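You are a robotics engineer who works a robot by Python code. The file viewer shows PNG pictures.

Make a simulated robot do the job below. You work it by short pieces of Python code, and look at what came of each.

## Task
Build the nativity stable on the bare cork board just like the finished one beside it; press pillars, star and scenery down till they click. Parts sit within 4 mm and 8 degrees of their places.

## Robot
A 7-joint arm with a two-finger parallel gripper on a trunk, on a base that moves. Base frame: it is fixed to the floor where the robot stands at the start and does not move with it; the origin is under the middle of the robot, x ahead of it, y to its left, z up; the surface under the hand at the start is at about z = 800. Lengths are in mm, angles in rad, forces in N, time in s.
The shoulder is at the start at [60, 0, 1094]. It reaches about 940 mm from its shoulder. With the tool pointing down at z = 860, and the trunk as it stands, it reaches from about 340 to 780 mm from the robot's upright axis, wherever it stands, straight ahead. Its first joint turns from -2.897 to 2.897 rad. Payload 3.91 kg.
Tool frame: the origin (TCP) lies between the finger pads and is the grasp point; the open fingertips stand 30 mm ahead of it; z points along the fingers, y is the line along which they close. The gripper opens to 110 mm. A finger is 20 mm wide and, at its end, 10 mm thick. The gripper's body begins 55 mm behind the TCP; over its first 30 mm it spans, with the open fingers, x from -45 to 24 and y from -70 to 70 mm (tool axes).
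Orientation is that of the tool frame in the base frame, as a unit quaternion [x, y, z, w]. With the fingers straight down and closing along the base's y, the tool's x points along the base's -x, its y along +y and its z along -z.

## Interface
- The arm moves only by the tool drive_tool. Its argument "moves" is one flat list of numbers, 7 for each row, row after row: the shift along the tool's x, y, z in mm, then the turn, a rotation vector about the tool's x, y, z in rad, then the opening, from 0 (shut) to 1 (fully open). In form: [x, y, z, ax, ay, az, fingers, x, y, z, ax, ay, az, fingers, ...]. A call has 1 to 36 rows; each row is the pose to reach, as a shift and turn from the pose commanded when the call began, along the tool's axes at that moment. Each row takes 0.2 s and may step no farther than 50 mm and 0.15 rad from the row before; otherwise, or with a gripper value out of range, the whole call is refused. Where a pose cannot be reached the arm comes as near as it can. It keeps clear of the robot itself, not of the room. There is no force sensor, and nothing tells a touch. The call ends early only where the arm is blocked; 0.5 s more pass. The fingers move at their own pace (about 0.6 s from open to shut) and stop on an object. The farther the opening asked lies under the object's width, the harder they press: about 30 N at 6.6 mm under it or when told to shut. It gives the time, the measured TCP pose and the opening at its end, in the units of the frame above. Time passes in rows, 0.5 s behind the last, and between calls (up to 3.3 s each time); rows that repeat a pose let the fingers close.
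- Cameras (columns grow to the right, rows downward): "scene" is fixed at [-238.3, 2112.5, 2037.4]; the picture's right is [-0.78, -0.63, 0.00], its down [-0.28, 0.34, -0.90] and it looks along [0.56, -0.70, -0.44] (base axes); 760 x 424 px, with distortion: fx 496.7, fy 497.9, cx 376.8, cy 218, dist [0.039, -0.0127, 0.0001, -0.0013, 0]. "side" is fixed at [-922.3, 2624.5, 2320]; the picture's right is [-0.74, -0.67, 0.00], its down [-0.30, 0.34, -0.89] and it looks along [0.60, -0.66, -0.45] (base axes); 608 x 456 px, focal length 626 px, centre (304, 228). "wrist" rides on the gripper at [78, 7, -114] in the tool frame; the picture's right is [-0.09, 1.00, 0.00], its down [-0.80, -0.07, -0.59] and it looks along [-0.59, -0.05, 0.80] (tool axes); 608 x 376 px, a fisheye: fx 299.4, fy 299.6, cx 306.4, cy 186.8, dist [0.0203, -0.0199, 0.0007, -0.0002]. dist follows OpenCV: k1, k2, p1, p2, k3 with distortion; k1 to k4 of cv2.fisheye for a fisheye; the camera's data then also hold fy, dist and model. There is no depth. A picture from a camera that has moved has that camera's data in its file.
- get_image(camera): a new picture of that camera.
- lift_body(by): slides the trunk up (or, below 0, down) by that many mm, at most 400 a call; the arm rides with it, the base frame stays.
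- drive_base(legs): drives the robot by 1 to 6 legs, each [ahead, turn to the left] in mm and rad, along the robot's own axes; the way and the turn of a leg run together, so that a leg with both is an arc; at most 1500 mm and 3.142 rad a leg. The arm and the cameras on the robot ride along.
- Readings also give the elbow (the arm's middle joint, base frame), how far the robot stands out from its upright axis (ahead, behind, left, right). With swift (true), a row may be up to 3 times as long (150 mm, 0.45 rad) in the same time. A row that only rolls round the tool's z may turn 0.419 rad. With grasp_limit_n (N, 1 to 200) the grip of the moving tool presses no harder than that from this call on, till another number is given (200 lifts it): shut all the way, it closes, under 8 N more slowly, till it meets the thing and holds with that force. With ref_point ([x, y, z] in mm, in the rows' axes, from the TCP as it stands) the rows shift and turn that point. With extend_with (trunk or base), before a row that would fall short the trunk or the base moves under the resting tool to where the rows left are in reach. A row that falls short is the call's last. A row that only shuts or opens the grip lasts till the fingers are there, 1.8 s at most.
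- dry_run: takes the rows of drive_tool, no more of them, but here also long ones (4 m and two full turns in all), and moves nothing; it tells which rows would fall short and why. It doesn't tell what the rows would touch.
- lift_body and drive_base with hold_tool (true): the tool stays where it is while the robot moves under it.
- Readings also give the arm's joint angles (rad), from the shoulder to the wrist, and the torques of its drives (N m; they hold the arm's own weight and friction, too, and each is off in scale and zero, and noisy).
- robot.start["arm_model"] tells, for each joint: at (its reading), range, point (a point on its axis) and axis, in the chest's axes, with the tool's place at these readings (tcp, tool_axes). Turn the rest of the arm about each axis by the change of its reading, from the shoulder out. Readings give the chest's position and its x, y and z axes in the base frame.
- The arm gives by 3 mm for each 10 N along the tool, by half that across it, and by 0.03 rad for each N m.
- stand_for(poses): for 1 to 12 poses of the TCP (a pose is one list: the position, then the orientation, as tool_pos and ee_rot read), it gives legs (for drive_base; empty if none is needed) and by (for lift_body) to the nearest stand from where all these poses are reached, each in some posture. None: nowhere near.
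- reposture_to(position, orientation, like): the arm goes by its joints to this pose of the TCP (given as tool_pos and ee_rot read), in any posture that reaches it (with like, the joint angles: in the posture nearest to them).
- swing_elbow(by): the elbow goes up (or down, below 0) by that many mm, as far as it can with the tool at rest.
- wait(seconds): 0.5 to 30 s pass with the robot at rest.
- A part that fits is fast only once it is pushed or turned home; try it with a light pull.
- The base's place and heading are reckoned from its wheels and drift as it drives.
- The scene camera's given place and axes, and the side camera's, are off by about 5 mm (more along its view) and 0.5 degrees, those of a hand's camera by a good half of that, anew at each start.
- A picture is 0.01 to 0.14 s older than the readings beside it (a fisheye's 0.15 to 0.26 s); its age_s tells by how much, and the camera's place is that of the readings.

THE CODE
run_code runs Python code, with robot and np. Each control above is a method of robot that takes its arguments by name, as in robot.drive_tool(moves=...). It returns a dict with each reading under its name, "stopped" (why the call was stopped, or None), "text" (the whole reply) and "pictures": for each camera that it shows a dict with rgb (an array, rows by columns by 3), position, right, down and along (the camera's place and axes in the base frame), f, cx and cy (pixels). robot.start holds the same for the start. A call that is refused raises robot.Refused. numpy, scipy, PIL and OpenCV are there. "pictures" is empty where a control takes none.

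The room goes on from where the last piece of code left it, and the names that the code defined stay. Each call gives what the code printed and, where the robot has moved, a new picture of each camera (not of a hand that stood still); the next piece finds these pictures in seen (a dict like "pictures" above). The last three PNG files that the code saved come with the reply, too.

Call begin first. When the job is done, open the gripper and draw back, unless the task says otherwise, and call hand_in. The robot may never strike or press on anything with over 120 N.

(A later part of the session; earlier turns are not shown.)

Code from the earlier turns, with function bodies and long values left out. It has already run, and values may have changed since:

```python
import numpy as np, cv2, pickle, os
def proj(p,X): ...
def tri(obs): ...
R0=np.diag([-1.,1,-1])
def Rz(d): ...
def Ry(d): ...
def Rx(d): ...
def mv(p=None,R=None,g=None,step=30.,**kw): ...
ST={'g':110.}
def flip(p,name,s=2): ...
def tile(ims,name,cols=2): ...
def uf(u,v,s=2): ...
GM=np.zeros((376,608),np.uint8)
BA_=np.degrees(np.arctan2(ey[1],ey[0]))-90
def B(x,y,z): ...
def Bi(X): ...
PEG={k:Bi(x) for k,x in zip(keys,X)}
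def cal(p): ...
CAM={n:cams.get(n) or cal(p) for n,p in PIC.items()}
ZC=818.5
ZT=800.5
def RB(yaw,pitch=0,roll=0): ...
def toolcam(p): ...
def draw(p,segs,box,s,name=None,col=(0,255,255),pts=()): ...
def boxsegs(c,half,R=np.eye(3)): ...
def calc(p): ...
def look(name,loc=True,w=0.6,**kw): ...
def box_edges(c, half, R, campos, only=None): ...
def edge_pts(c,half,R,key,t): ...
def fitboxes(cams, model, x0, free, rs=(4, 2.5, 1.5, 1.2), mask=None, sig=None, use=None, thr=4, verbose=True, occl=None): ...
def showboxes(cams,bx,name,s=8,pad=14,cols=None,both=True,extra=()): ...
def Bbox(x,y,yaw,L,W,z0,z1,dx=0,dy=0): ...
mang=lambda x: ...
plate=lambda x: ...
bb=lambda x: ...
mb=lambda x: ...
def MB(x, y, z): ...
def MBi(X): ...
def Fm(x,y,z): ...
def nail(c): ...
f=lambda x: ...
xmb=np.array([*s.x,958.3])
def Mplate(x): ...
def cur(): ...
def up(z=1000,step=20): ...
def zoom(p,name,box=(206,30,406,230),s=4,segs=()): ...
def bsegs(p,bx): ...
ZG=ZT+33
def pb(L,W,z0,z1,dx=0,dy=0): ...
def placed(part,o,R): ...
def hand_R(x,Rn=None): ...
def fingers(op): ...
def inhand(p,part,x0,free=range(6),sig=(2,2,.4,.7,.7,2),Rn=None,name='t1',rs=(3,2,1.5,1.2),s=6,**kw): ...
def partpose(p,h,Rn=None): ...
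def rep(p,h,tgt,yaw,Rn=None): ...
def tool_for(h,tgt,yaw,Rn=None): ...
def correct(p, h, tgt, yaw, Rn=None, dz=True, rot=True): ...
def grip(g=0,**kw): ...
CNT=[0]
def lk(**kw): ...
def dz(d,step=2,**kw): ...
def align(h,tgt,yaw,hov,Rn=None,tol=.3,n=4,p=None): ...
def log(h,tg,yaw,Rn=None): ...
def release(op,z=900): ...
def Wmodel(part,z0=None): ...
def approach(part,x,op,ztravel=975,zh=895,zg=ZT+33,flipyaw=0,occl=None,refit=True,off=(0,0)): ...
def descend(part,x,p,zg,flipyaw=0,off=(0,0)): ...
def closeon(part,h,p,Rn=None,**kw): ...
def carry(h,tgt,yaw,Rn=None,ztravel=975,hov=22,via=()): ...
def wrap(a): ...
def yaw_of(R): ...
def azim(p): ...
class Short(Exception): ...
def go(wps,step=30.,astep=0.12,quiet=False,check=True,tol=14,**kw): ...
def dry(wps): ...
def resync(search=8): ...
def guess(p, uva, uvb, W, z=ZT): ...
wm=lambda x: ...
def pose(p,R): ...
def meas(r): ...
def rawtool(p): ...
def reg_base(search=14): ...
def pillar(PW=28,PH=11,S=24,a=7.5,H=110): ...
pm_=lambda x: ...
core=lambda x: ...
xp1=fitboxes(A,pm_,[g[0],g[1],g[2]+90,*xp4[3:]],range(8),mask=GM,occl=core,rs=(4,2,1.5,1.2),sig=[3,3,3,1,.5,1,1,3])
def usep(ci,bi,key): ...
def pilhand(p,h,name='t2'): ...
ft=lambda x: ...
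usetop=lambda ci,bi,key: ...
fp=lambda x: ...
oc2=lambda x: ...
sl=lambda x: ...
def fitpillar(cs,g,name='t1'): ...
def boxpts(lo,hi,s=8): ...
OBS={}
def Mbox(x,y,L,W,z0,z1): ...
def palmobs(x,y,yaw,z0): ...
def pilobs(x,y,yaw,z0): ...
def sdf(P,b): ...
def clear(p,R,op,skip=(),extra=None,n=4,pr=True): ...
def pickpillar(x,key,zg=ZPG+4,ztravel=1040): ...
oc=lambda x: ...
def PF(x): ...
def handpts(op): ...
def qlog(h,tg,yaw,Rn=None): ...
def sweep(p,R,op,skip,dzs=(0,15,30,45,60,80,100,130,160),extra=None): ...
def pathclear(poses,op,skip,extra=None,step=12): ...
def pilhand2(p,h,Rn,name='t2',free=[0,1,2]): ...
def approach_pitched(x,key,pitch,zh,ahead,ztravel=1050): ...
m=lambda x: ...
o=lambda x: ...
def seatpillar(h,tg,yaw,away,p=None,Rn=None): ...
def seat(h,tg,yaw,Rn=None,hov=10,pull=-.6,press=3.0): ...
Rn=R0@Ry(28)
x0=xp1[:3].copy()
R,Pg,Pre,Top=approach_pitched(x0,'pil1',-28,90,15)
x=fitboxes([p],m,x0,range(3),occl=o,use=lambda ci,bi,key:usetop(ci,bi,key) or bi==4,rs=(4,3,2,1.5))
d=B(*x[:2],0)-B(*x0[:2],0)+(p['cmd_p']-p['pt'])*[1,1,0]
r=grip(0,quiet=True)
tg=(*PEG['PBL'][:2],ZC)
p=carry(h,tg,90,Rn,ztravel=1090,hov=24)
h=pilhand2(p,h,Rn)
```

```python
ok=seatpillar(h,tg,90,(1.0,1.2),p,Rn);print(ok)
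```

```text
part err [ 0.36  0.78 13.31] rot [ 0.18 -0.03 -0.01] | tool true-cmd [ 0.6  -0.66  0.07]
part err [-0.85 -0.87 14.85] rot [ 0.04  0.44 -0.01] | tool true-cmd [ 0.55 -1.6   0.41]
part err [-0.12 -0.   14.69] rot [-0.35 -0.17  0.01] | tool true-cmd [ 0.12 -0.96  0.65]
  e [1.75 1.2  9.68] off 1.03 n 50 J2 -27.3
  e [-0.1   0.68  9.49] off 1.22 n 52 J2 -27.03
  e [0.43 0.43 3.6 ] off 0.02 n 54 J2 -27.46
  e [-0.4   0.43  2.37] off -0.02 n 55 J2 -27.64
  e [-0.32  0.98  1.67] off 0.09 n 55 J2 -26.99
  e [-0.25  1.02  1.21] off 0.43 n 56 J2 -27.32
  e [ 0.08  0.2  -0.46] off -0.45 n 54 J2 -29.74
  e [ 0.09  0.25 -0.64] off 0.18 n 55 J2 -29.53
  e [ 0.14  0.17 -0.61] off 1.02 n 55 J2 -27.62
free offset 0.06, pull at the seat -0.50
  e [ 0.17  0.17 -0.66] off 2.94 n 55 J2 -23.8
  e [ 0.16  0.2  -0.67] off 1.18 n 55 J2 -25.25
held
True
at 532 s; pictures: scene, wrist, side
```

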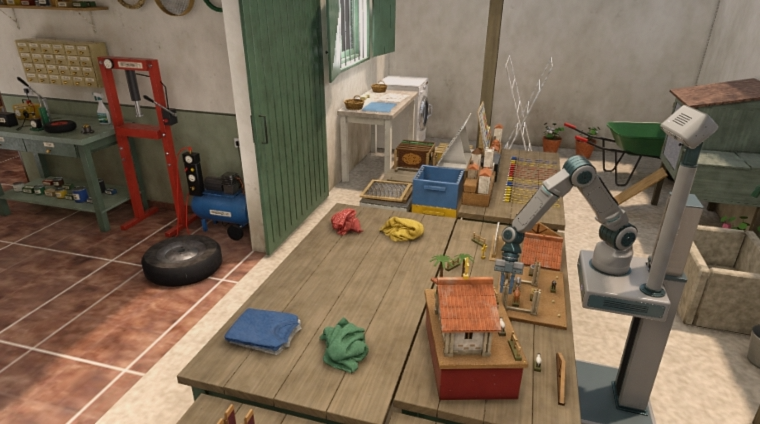

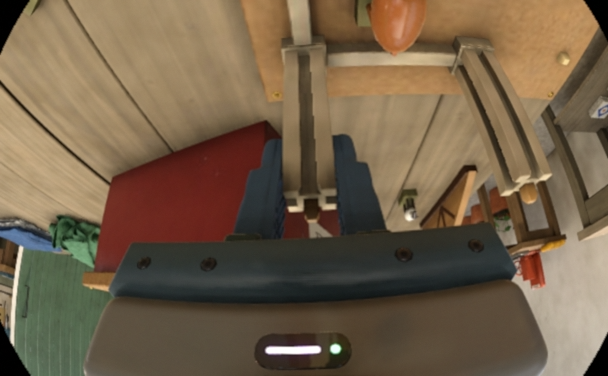

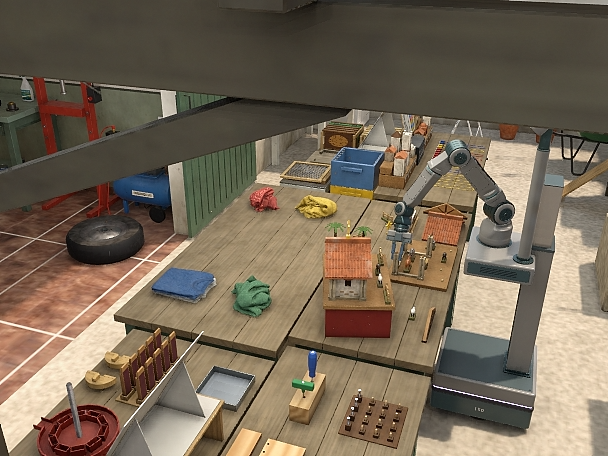

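```python
release(42,1070);OBS['PBL']=pilobs(60,110,0,ZC)
fo=lambda x:[Bbox(x[0],x[1],x[2],88,8,ZT+11.5,ZT+48)]
g=guess(CAM['b1'],(552,164),(685,211),20);print(g)
xfa=fitboxes([CAM[n] for n in('b1','d1','d3','s2','s4')],plate,g+[90,20,11],range(5),mask=GM,sig=[5,5,5,3,2,1],occl=fo);showboxes([CAM[n] for n in('b1','d1','d3')],plate(xfa),'t1',5,both=False)
g=guess(CAM['d2'],(667,195),(777,277),20);print(g)
xfb=fitboxes([CAM[n] for n in('d2','s4','b1','s2')],plate,g+[90,20,11],range(5),mask=GM,sig=[5,5,5,3,2,1],occl=fo);showboxes([CAM[n] for n in('d2','s4','b1')],plate(xfb),'t2',5,both=False)
for k in ('sheep','fenceL','fenceR'):
    for yw in (90,-90):
        P_=B(*PEG[k][:2],ZC+34);print(k,yw,dry([(P_+[0,0,190],RB(yw),None),(P_,None,None)])[:110],sweep(P_,RB(yw),36,('board','table')))
OBS['fenceA']=[Bbox(*xfa[:3],92,20,ZT,ZT+48)];OBS['fenceB']=[Bbox(*xfb[:3],92,20,ZT,ZT+48)]
for key,x in (('fenceA',xfa),('fenceB',xfb)):
    for f_ in (0,180): print(key,wrap(x[2]+f_),sweep(B(*x[:2],ZG+2),RB(x[2]+f_),36,(key,'table')))
```

```text
guess L 88.9
[np.float64(312.6499118586222), np.float64(-180.9333400028036), np.float64(-119.25503307510688)]
fit [ 312.36 -180.75 -120.55   90.77   19.27   11.  ] n 560 med 0.19 inl 0.89
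guess L 90.0
[np.float64(217.53705700431513), np.float64(-461.0684353724389), np.float64(141.11027312955147)]
fit [ 220.13 -457.71  140.74   89.84   16.49   11.  ] n 242 med 0.24 inl 0.65
sheep 90 would fall short: row 2 (row 2: joint 4 at its end (1 is at the shoulder); short by 95.0 mm and 0.0 rad; the l [(30.7, 'finger', 'manger'), (43.3, 'body', 'goat'), (48.6, 'body', 'PFL')]
sheep -90 would fall short: row 4, 5 (row 4: joint 4 at its end (1 is at the shoulder); short by 48.0 mm and 4.59 rad; t [(30.7, 'finger', 'manger'), (30.8, 'body', 'goat'), (41.8, 'cam', 'PFL')]
fenceL 90 every row is in reach [(26.8, 'body', 'PFL'), (49.8, 'finger', 'PFL'), (50.2, 'wrist', 'PFL')]
fenceL -90 every row is in reach [(26.8, 'body', 'PFL'), (49.8, 'finger', 'PFL'), (50.2, 'wrist', 'PFL')]
fenceR 90 would fall short: row 1, 2 (row 1: joint 4 at its end (1 is at the shoulder); short by 66.0 mm and 0.07 rad; t [(38.6, 'body', 'PFR'), (41.0, 'cam', 'roof'), (41.8, 'body', 'well')]
fenceR -90 would fall short: row 2, 3, 4, 5 (row 2: joint 4 at its end (1 is at the shoulder); short by 5.0 mm and 0.035  [(35.1, 'body', 'roof'), (41.8, 'body', 'well'), (44.6, 'finger', 'well')]
fenceA -120.55358880736249 [(73.2, 'body', 'palm'), (78.6, 'cam', 'palm'), (87.8, 'wrist', 'palm')]
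fenceA 59.44641119263753 [(62.4, 'body', 'palm'), (77.1, 'cam', 'star'), (87.6, 'wrist', 'palm')]
fenceB 140.74164129923696 [(8.6, 'body', 'walls'), (42.0, 'wrist', 'walls'), (49.5, 'finger', 'walls')]
fenceB -39.25835870076304 [(11.0, 'cam', 'walls'), (23.3, 'body', 'walls'), (42.3, 'wrist', 'walls')]
at 535 s; pictures: scene, wrist, side, t1.png, t2.png
```

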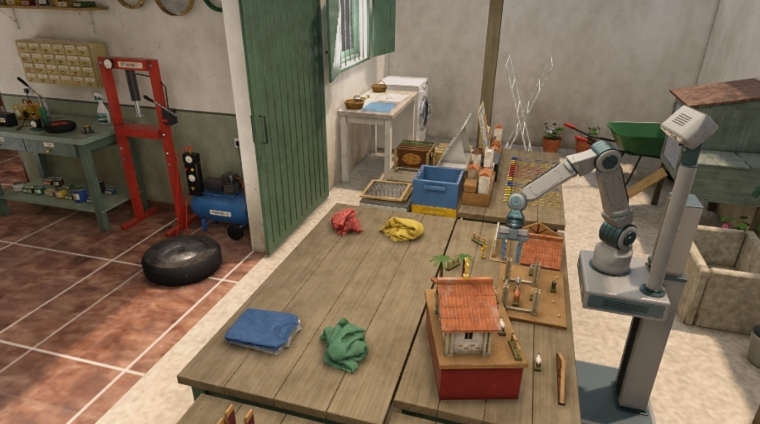

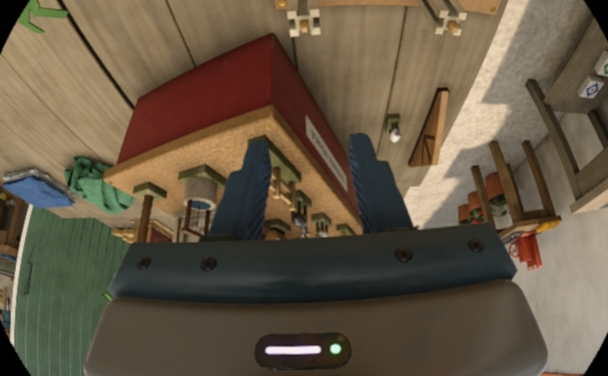

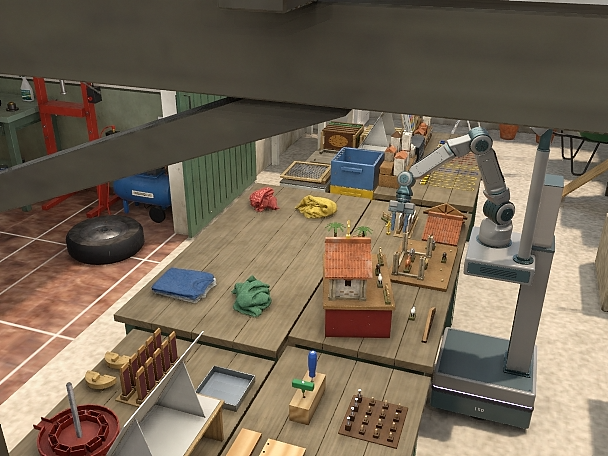

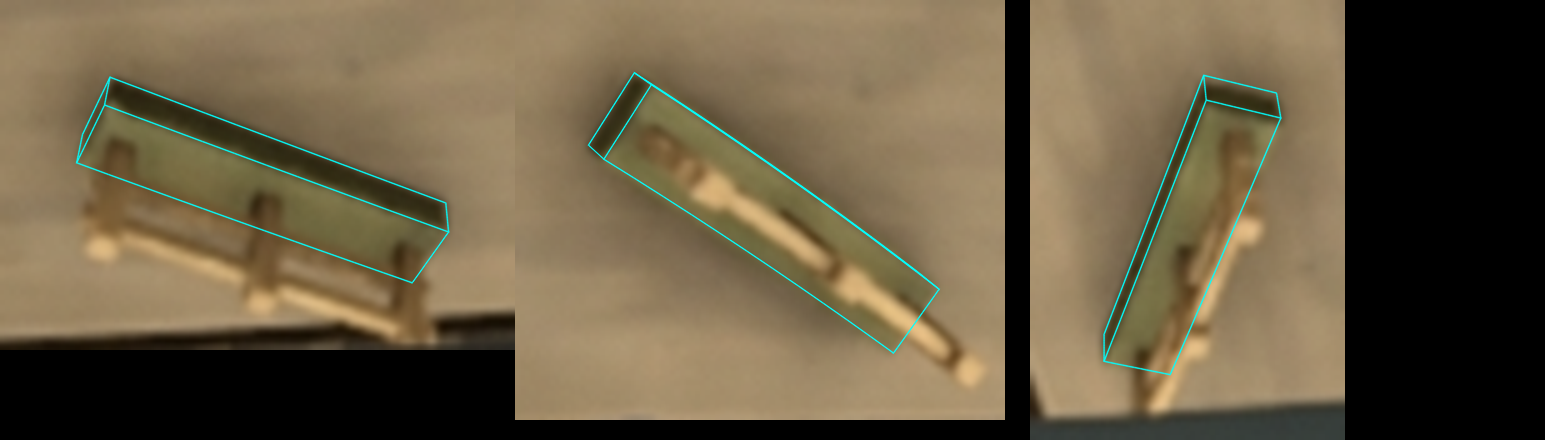

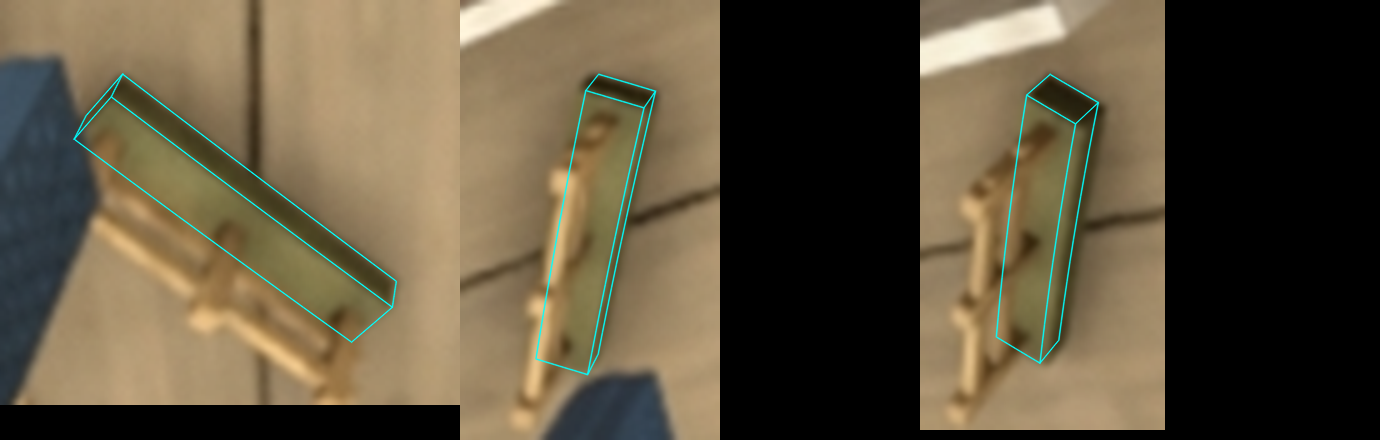

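```python
FEN=[pb(90,20,0,11)];FENB=[pb(88,7,11.5,48)]
def centre_close(part,h,p,Rn=None):
    h0=h.copy();best=None
    h=inhand(p,part,h,[0,1,5],name='t2',rs=(6,4,2.5,1.5,1.2),Rn=Rn)
    if abs(h[1])>.9:
        mv(ST['p']+ST['R']@[0,h[1]*.8,0],quiet=True);p=lk();h[1]*=.2
    return closeon(part,h,p,Rn)
x,p=approach(FEN,np.array([xfa[0],xfa[1],xfa[2]+180]),36,ztravel=1070,zh=915,occl=FENB)
h,p=descend(FEN,x,p,ZG+1.5);print(meas(ST['last'])[0][2])
h=centre_close(FEN,h,p);OBS.pop('fenceA')
tg=(*PEG['fenceL'][:2],ZC)
p=carry(h,tg,90,ztravel=1040,via=[(B(0,60,1040),RB(90),None)])
h=inhand(p,FEN,h,[0,1,5],name='t3');rep(p,h,tg,90)
p=align(h,tg,90,10.5,p=p,tol=.45,n=3)
```

```text
locate: too few 3
fit [ 311.48 -179.17   59.34] n 173 med 0.14 inl 1.00
nloc 0 offset [-0.83  1.45  0.36]
locate: too few 0
pred h [ 0.67 -0.21 35.11  0.    0.    0.  ] nloc 0
836.4999999999999
fit [ 1.34 -0.49 35.11  0.    0.    0.21] n 260 med 0.15 inl 0.99
fit [ 1.34 -0.49 35.11  0.    0.    0.21] n 260 med 0.15 inl 0.98
opening 18.9
fit [ 1.5   0.13 35.11  0.    0.   -0.19] n 184 med 0.13 inl 0.98
part err [ 1.54 -0.94 23.41] rot [-0.03  0.03  0.14] | tool true-cmd [ 1.54 -0.76  1.41]
part err [-0.44 -0.14 10.97] rot [-0.    0.04  0.13] | tool true-cmd [ 1.12 -0.9   1.88]
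part err [-0.28 -0.09  9.77] rot [-0.01  0.02  0.14] | tool true-cmd [ 0.84 -0.98  1.15]
at 558 s; pictures: scene, wrist, side, t1.png, t2.png, t3.png
```

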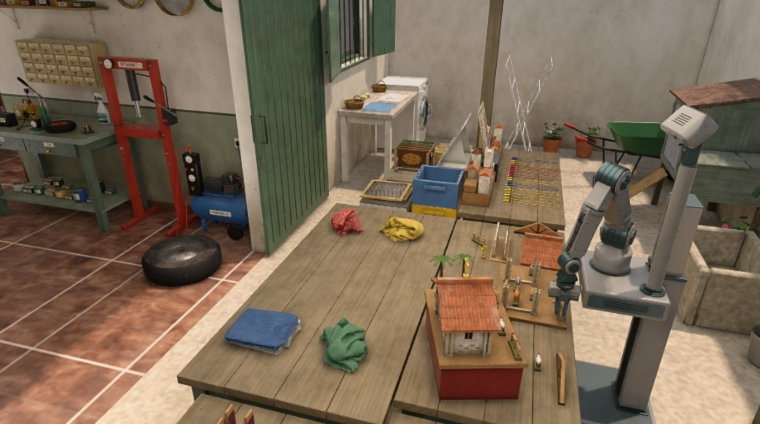

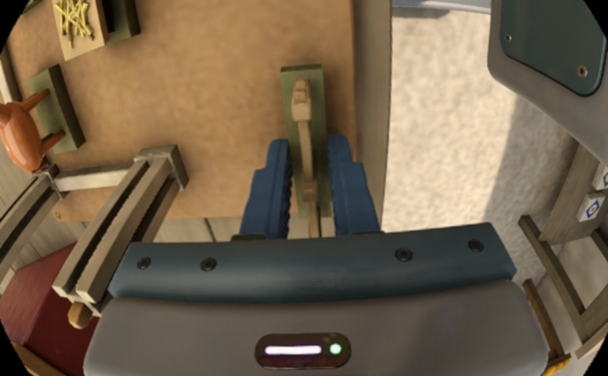

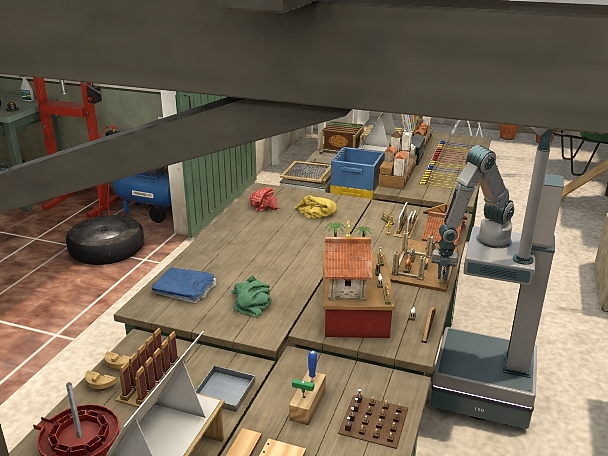

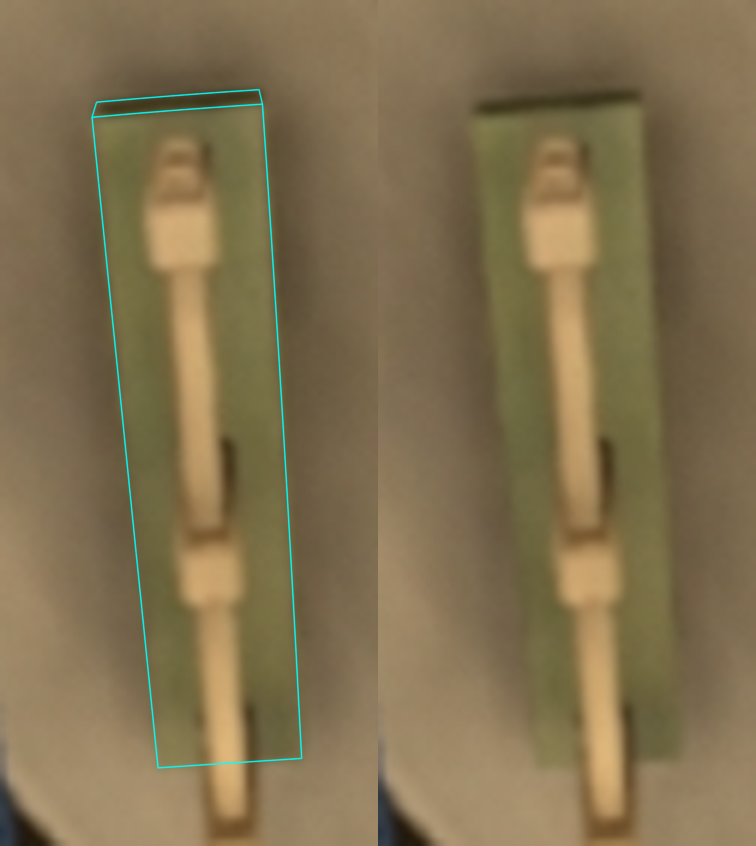

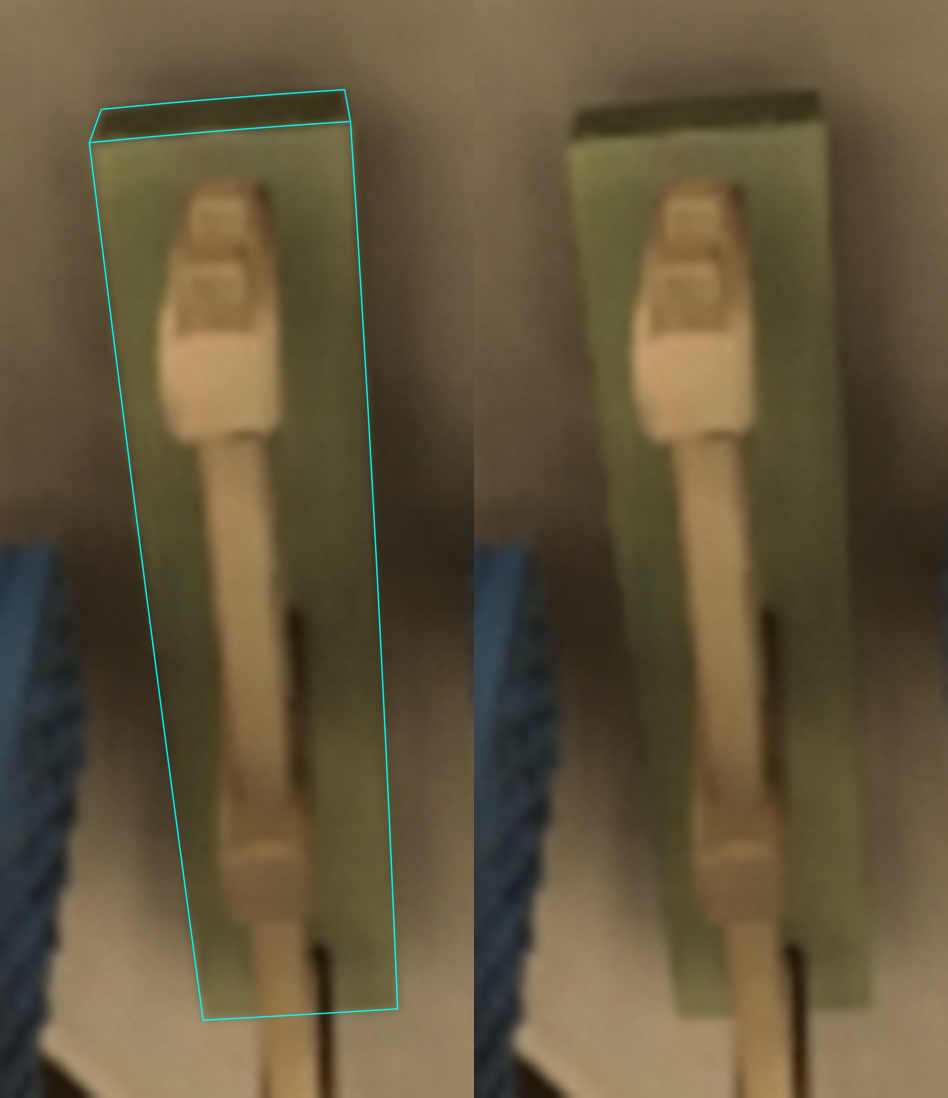

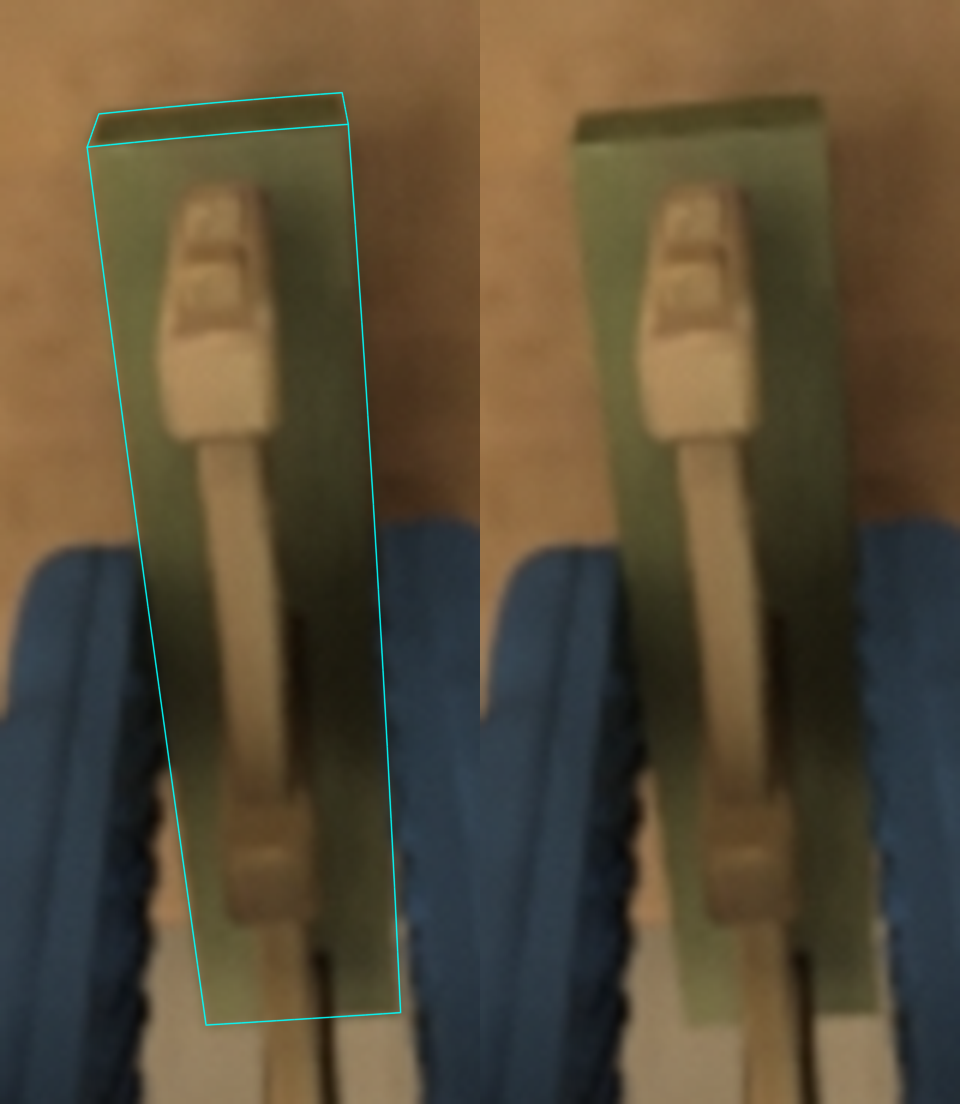

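```python
ok=seat(h,tg,90,hov=9.8);print(ok)
if ok:
    release(36,1000);OBS['fenceL']=[Bbox(-157,100,0,20,92,ZC,ZC+48)]
    go([(B(0,60,1030),RB(45),None),(B(20,-400,1020),RB(0,-20),110)],quiet=True);pa=look('h1')
    mv(B(100,-330,1020),RB(-90,0));pb_=look('h2')
    mv(B(150,-400,1030),RB(-150,-10));pc=look('h3')
    flip(pa,'t1');flip(pb_,'t2');flip(pc,'t3')
```

```text
e [-0.2   0.24  4.93] off 1.31 n 79 J2 -22.75
  e [-0.12 -0.38  3.17] off 0.75 n 79 J2 -22.3
  e [-0.08 -0.36  3.08] off 1.45 n 79 J2 -22.7
NOT DOWN
False
at 561 s; pictures: scene, wrist, side
```

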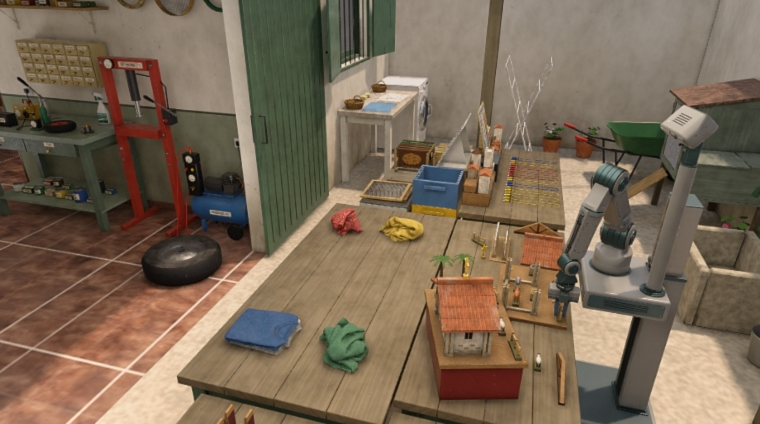

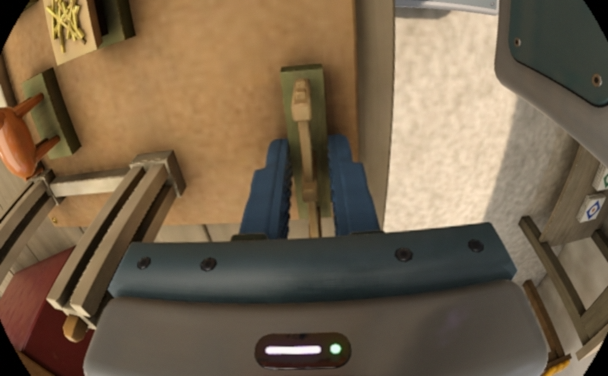

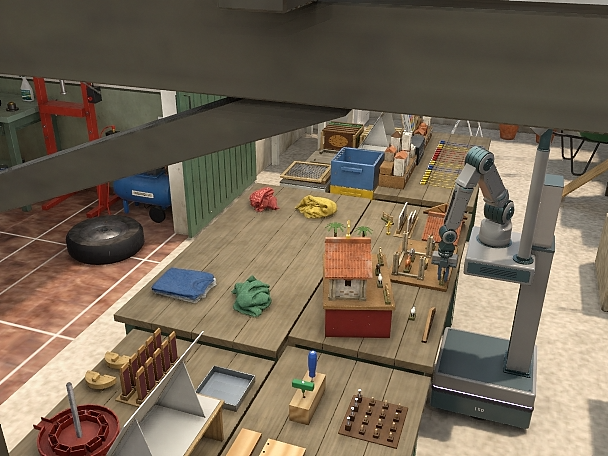

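```python
def seat(h,tg,yaw,Rn=None,hov=10,pull=-.6,press=3.0):
    o0=CAM['k%d'%CNT[0]];o0=o0['pt'][2]-o0['cmd_p'][2]
    if hov>5: dz(-(hov-4.8),1.5)
    p,e,off=qlog(h,tg,yaw,Rn)
    if e[2]>6.8: print('STALLED');return False
    zs=[e[2]];offs=[off];f0=(o0+off)/2
    for i in range(12):
        dz(-.8 if e[2]<3.2 else -1.2,1);p,e,off=qlog(h,tg,yaw,Rn);zs.append(e[2]);offs.append(off)
        if abs(zs[-1]-zs[-2])<.15 and off>f0+(.8 if e[2]<1.6 else 2.5): break
    z0=e[2]
    if z0>1.6: print('NOT DOWN');return False
    zs=np.array(zs);offs=np.array(offs);dn=np.abs(zs-z0)<.2
    free=np.median(offs[~dn]);snap=offs[dn].min()-free
    print('free offset %.2f, pull at the seat %.2f'%(free,snap))
    dz(-max(0,press+free-off),1);p,e,off=qlog(h,tg,yaw,Rn);z0=e[2]
    dz(off-free-1.0,1);p,e,off=qlog(h,tg,yaw,Rn)
    if snap>-.45:
        while off>free+pull:
            dz(min(.5,off-free-pull+.05),1);p,e,off=qlog(h,tg,yaw,Rn)
            if e[2]-z0>.3: print('LOOSE');return False
        dz(-1.4,1);p,e,off=qlog(h,tg,yaw,Rn)
    print('held');return e[2]-z0<.3
ok=seat(h,tg,90,hov=3);print(ok)
if ok:
    release(36,1000);OBS['fenceL']=[Bbox(-157,100,0,20,92,ZC,ZC+48)]
    go([(B(0,60,1030),RB(45),None),(B(20,-400,1020),RB(0,-20),110)],quiet=True);pa=look('h1')
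    mv(B(100,-330,1020),RB(-90,0));pb_=look('h2')
    mv(B(150,-400,1030),RB(-150,-10));pc=look('h3')
    flip(pa,'t1');flip(pb_,'t2');flip(pc,'t3')
```

```text
e [-0.08 -0.37  3.13] off 1.51 n 79 J2 -22.63
  e [-0.11 -0.24  1.96] off 1.14 n 77 J2 -22.89
  e [-0.11 -0.05  1.73] off 1.71 n 80 J2 -22.7
  e [-0.39 -0.12  0.8 ] off 1.58 n 79 J2 -22.12
  e [-0.39 -0.11  0.86] off 2.43 n 79 J2 -21.12
free offset 1.51, pull at the seat 0.07
  e [-0.37 -0.1   0.8 ] off 4.45 n 78 J2 -18.31
  e [-0.38 -0.1   0.86] off 2.57 n 79 J2 -21.27
  e [-0.34 -0.08  0.75] off 1.96 n 78 J2 -21.57
  e [-0.37 -0.1   0.82] off 1.53 n 79 J2 -22.58
  e [-0.35 -0.1   0.8 ] off 1.01 n 78 J2 -23.36
  e [-0.38 -0.09  0.82] off 0.87 n 79 J2 -22.83
  e [-0.38 -0.1   0.83] off 2.28 n 79 J2 -20.9
held
True
locate n 32 inl 32 med px 0.08 corr [ 0.41 -1.28 -0.36  0.04 -0.03  0.04]
t 584.1 pos [ 631.35   78.97 1020.6 ] err [ 0.48 -0.84  0.6 ] rot [-0.13  0.22 -0.16] open 110.2 stopped None
locate n 17 inl 17 med px 0.07 corr [ 0.87  0.31  0.29  0.01  0.01 -0.06]
t 587.1 pos [ 703.34   35.83 1029.6 ] err [-0.49  1.58 -0.4 ] rot [-0.22  0.14  0.18] open 110.2 stopped None
locate n 29 inl 29 med px 0.06 corr [ 1.98  1.25 -0.38  0.03 -0.07 -0.02]
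at 588 s; pictures: scene, wrist, side, t1.png, t2.png, t3.png
```

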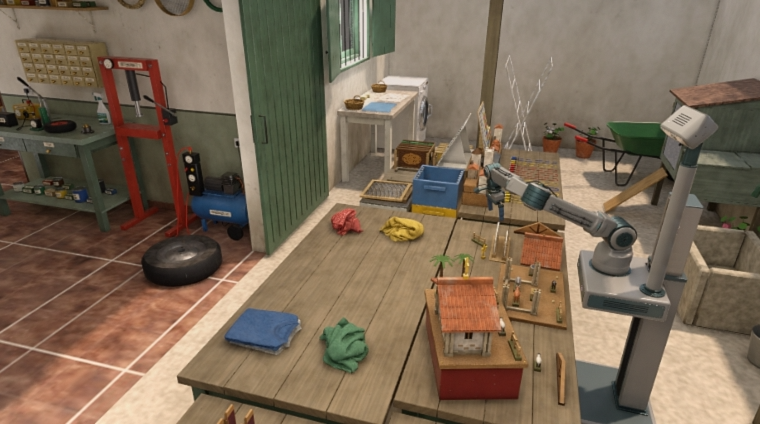

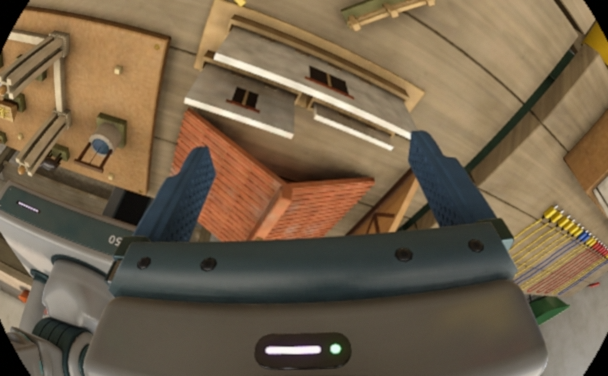

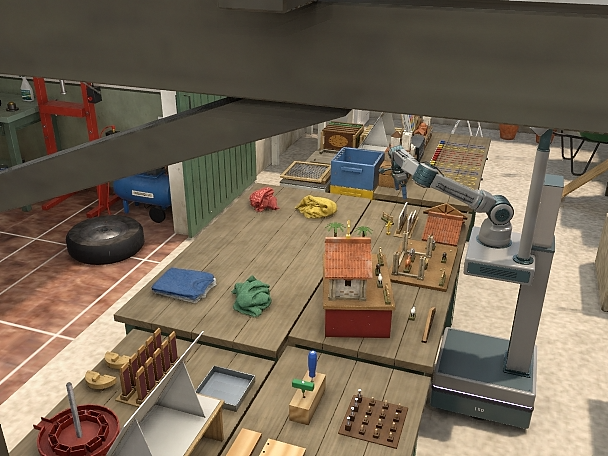

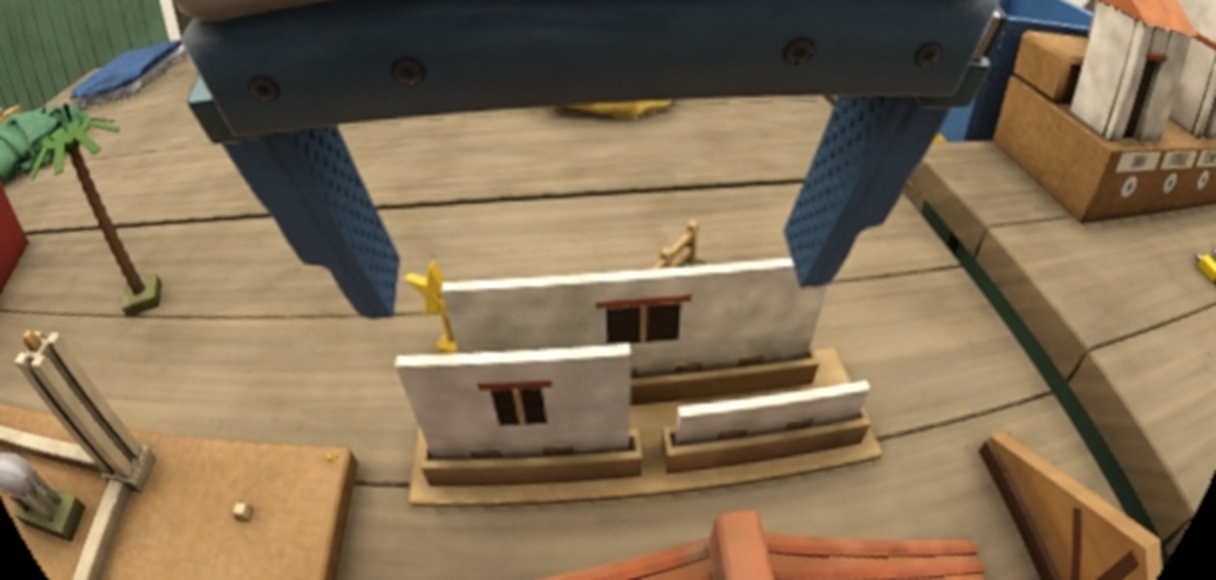

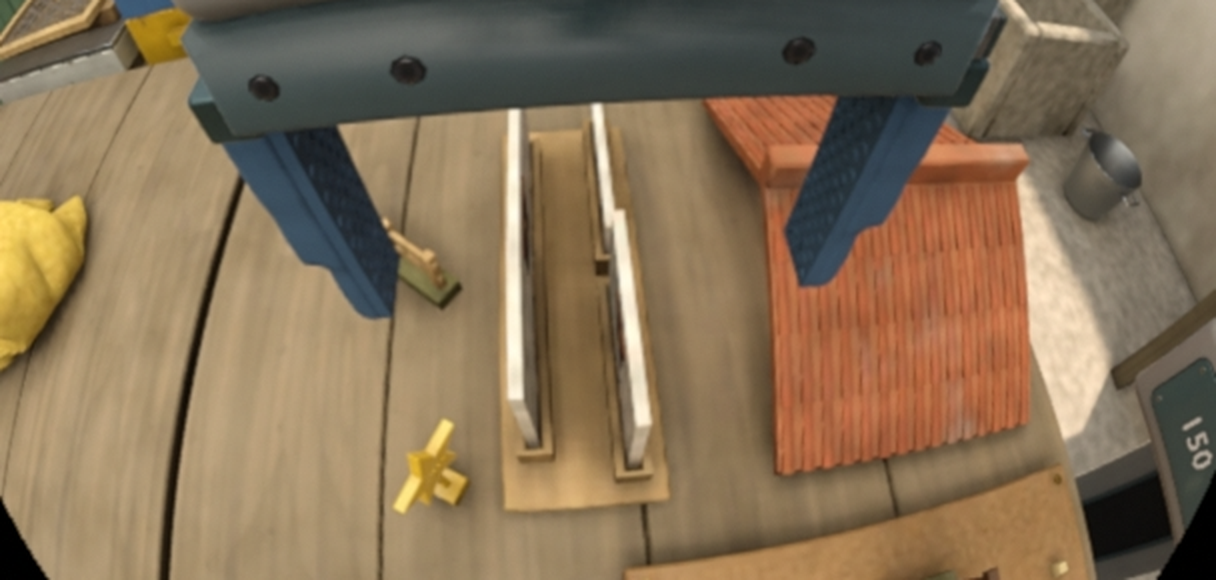

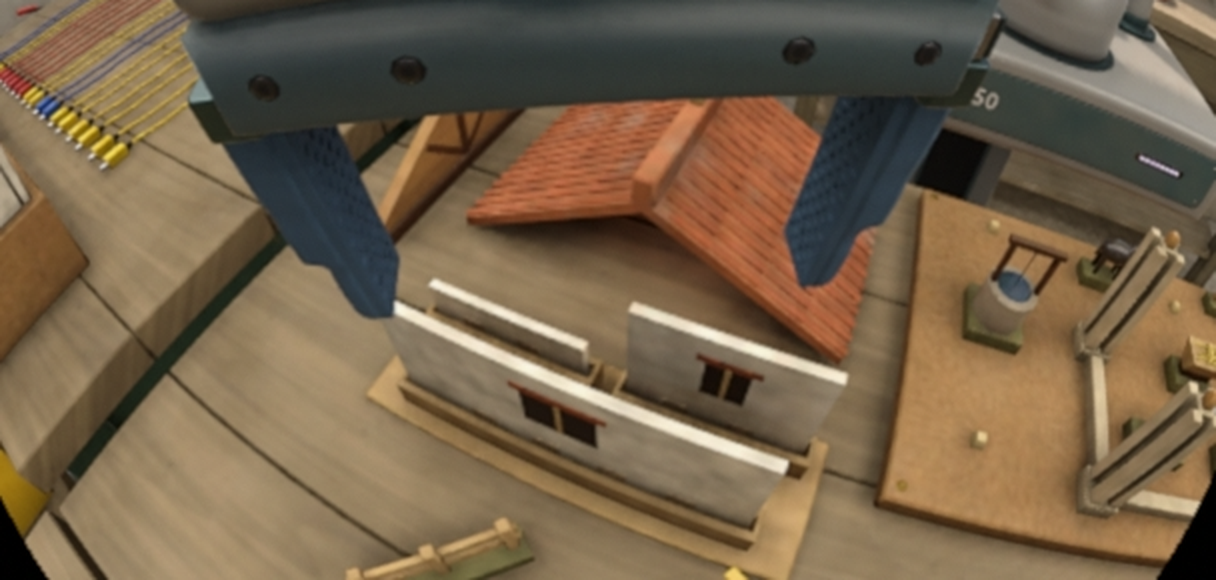

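```python
H_=[CAM[n] for n in('h1','h2','h3','s5','d2','d3')]
def t2(a,b,i=0,j=2):
    X_,e=tri([(H_[i],uf(*a)),(H_[j],uf(*b))]);print(Bi(X_),e);return Bi(X_)
wa=t2((398,360),(846,379));wb=t2((630,349),(631,307))
wc=t2((678,411),(587,345));wd=t2((868,385),(433,284))
we=t2((445,286),(787,467))
def wallm(x):
    R=Rz(BA_+x[2])@Rx(x[6]);return [(B(x[0],x[1],x[5])+R@[0,0,-15],np.array([x[3]/2,x[4]/2,15]),R)]
usew=lambda ci,bi,key:(key[0]==2) or key[2]==1
xl=fitboxes(H_,wallm,[*(wa+wb)[:2]/2,-90,105,5,wa[2],0],range(7),mask=GM,use=usew,sig=[5,5,3,3,1,3,1])
xr=fitboxes(H_,wallm,[*(wc+wd)[:2]/2,-90,105,5,wc[2],0],range(6),mask=GM,use=lambda ci,bi,key:key[0]<2 and key[2]==1,sig=[5,5,3,3,1,3,1])
xbk=fitboxes(H_,wallm,[we[0],we[1]-102.5,-90,205,5,we[2],0],range(7),mask=GM,use=usew,sig=[5,5,3,3,1,3,1])
showboxes(H_[:3],wallm(xl)+wallm(xr)+wallm(xbk),'t1',3,both=False,cols=2)
def facev(p,o,eu,ur,zr,s=4,gain=1):
    us=np.arange(ur[0],ur[1],1/s);zs=np.arange(zr[1],zr[0],-1/s);U,Z=np.meshgrid(us,zs)
    Pw=o+U.reshape(-1,1)*eu+Z.reshape(-1,1)*np.array([0,0,1.])
    m=proj(p,Pw).astype(np.float32).reshape(len(zs),len(us),2)
    return np.clip(cv2.remap(p['rgb'],m[...,0],m[...,1],cv2.INTER_CUBIC)*float(gain),0,255).astype(np.uint8)
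Rm=Rz(BA_+xmb[2]);Rb=Rz(BA_)
ims=[facev(CAM['m5'],MB(0,-112.5,ZC+11),Rm[:,0],(-60,60),(-5,105)),facev(CAM['m4'],MB(0,107.5,ZC+11),Rm[:,0],(-60,60),(-5,105),gain=2),facev(CAM['m1'],MB(57.5,0,ZC+11),-Rm[:,1],(-110,110),(-5,105),s=3,gain=2.5),
 facev(H_[0],B(xr[0]-2.5,xr[1],ZT+4),-Rb[:,1],(-60,60),(-5,105)),facev(H_[0],B(xl[0]-2.5,xl[1],ZT+4),-Rb[:,1],(-60,60),(-5,105)),facev(H_[0],B(xbk[0]-2.5,xbk[1],ZT+4),-Rb[:,1],(-110,110),(-5,105),s=3),
 facev(H_[2],B(xr[0]+2.5,xr[1],ZT+4),Rb[:,1],(-60,60),(-5,105)),facev(H_[2],B(xl[0]+2.5,xl[1],ZT+4),Rb[:,1],(-60,60),(-5,105)),facev(H_[2],B(xbk[0]+2.5,xbk[1],ZT+4),Rb[:,1],(-110,110),(-5,105),s=3)]
tile(ims,'t2',3)
```

```text
[  85.18 -313.19  901.63] [0.5, 0.5]
[  85.12 -417.34  900.88] [0.54, 0.51]
[  84.58 -441.96  852.02] [0.35, 0.33]
[  85.06 -547.24  849.84] [1.17, 1.04]
[ 135.11 -328.43  901.72] [1.07, 1.36]
fit [  84.63 -365.14  -90.14  104.84    6.45  902.02    0.94] n 861 med 0.24 inl 0.71
fit [  86.78 -379.25  -93.29   28.93    6.98  846.46    0.  ] n 309 med 0.22 inl 0.80
fit [ 134.39 -427.47  -89.82  200.31    6.21  900.44  -20.95] n 891 med 0.27 inl 0.70
at 588 s; pictures: t1.png, t2.png
```

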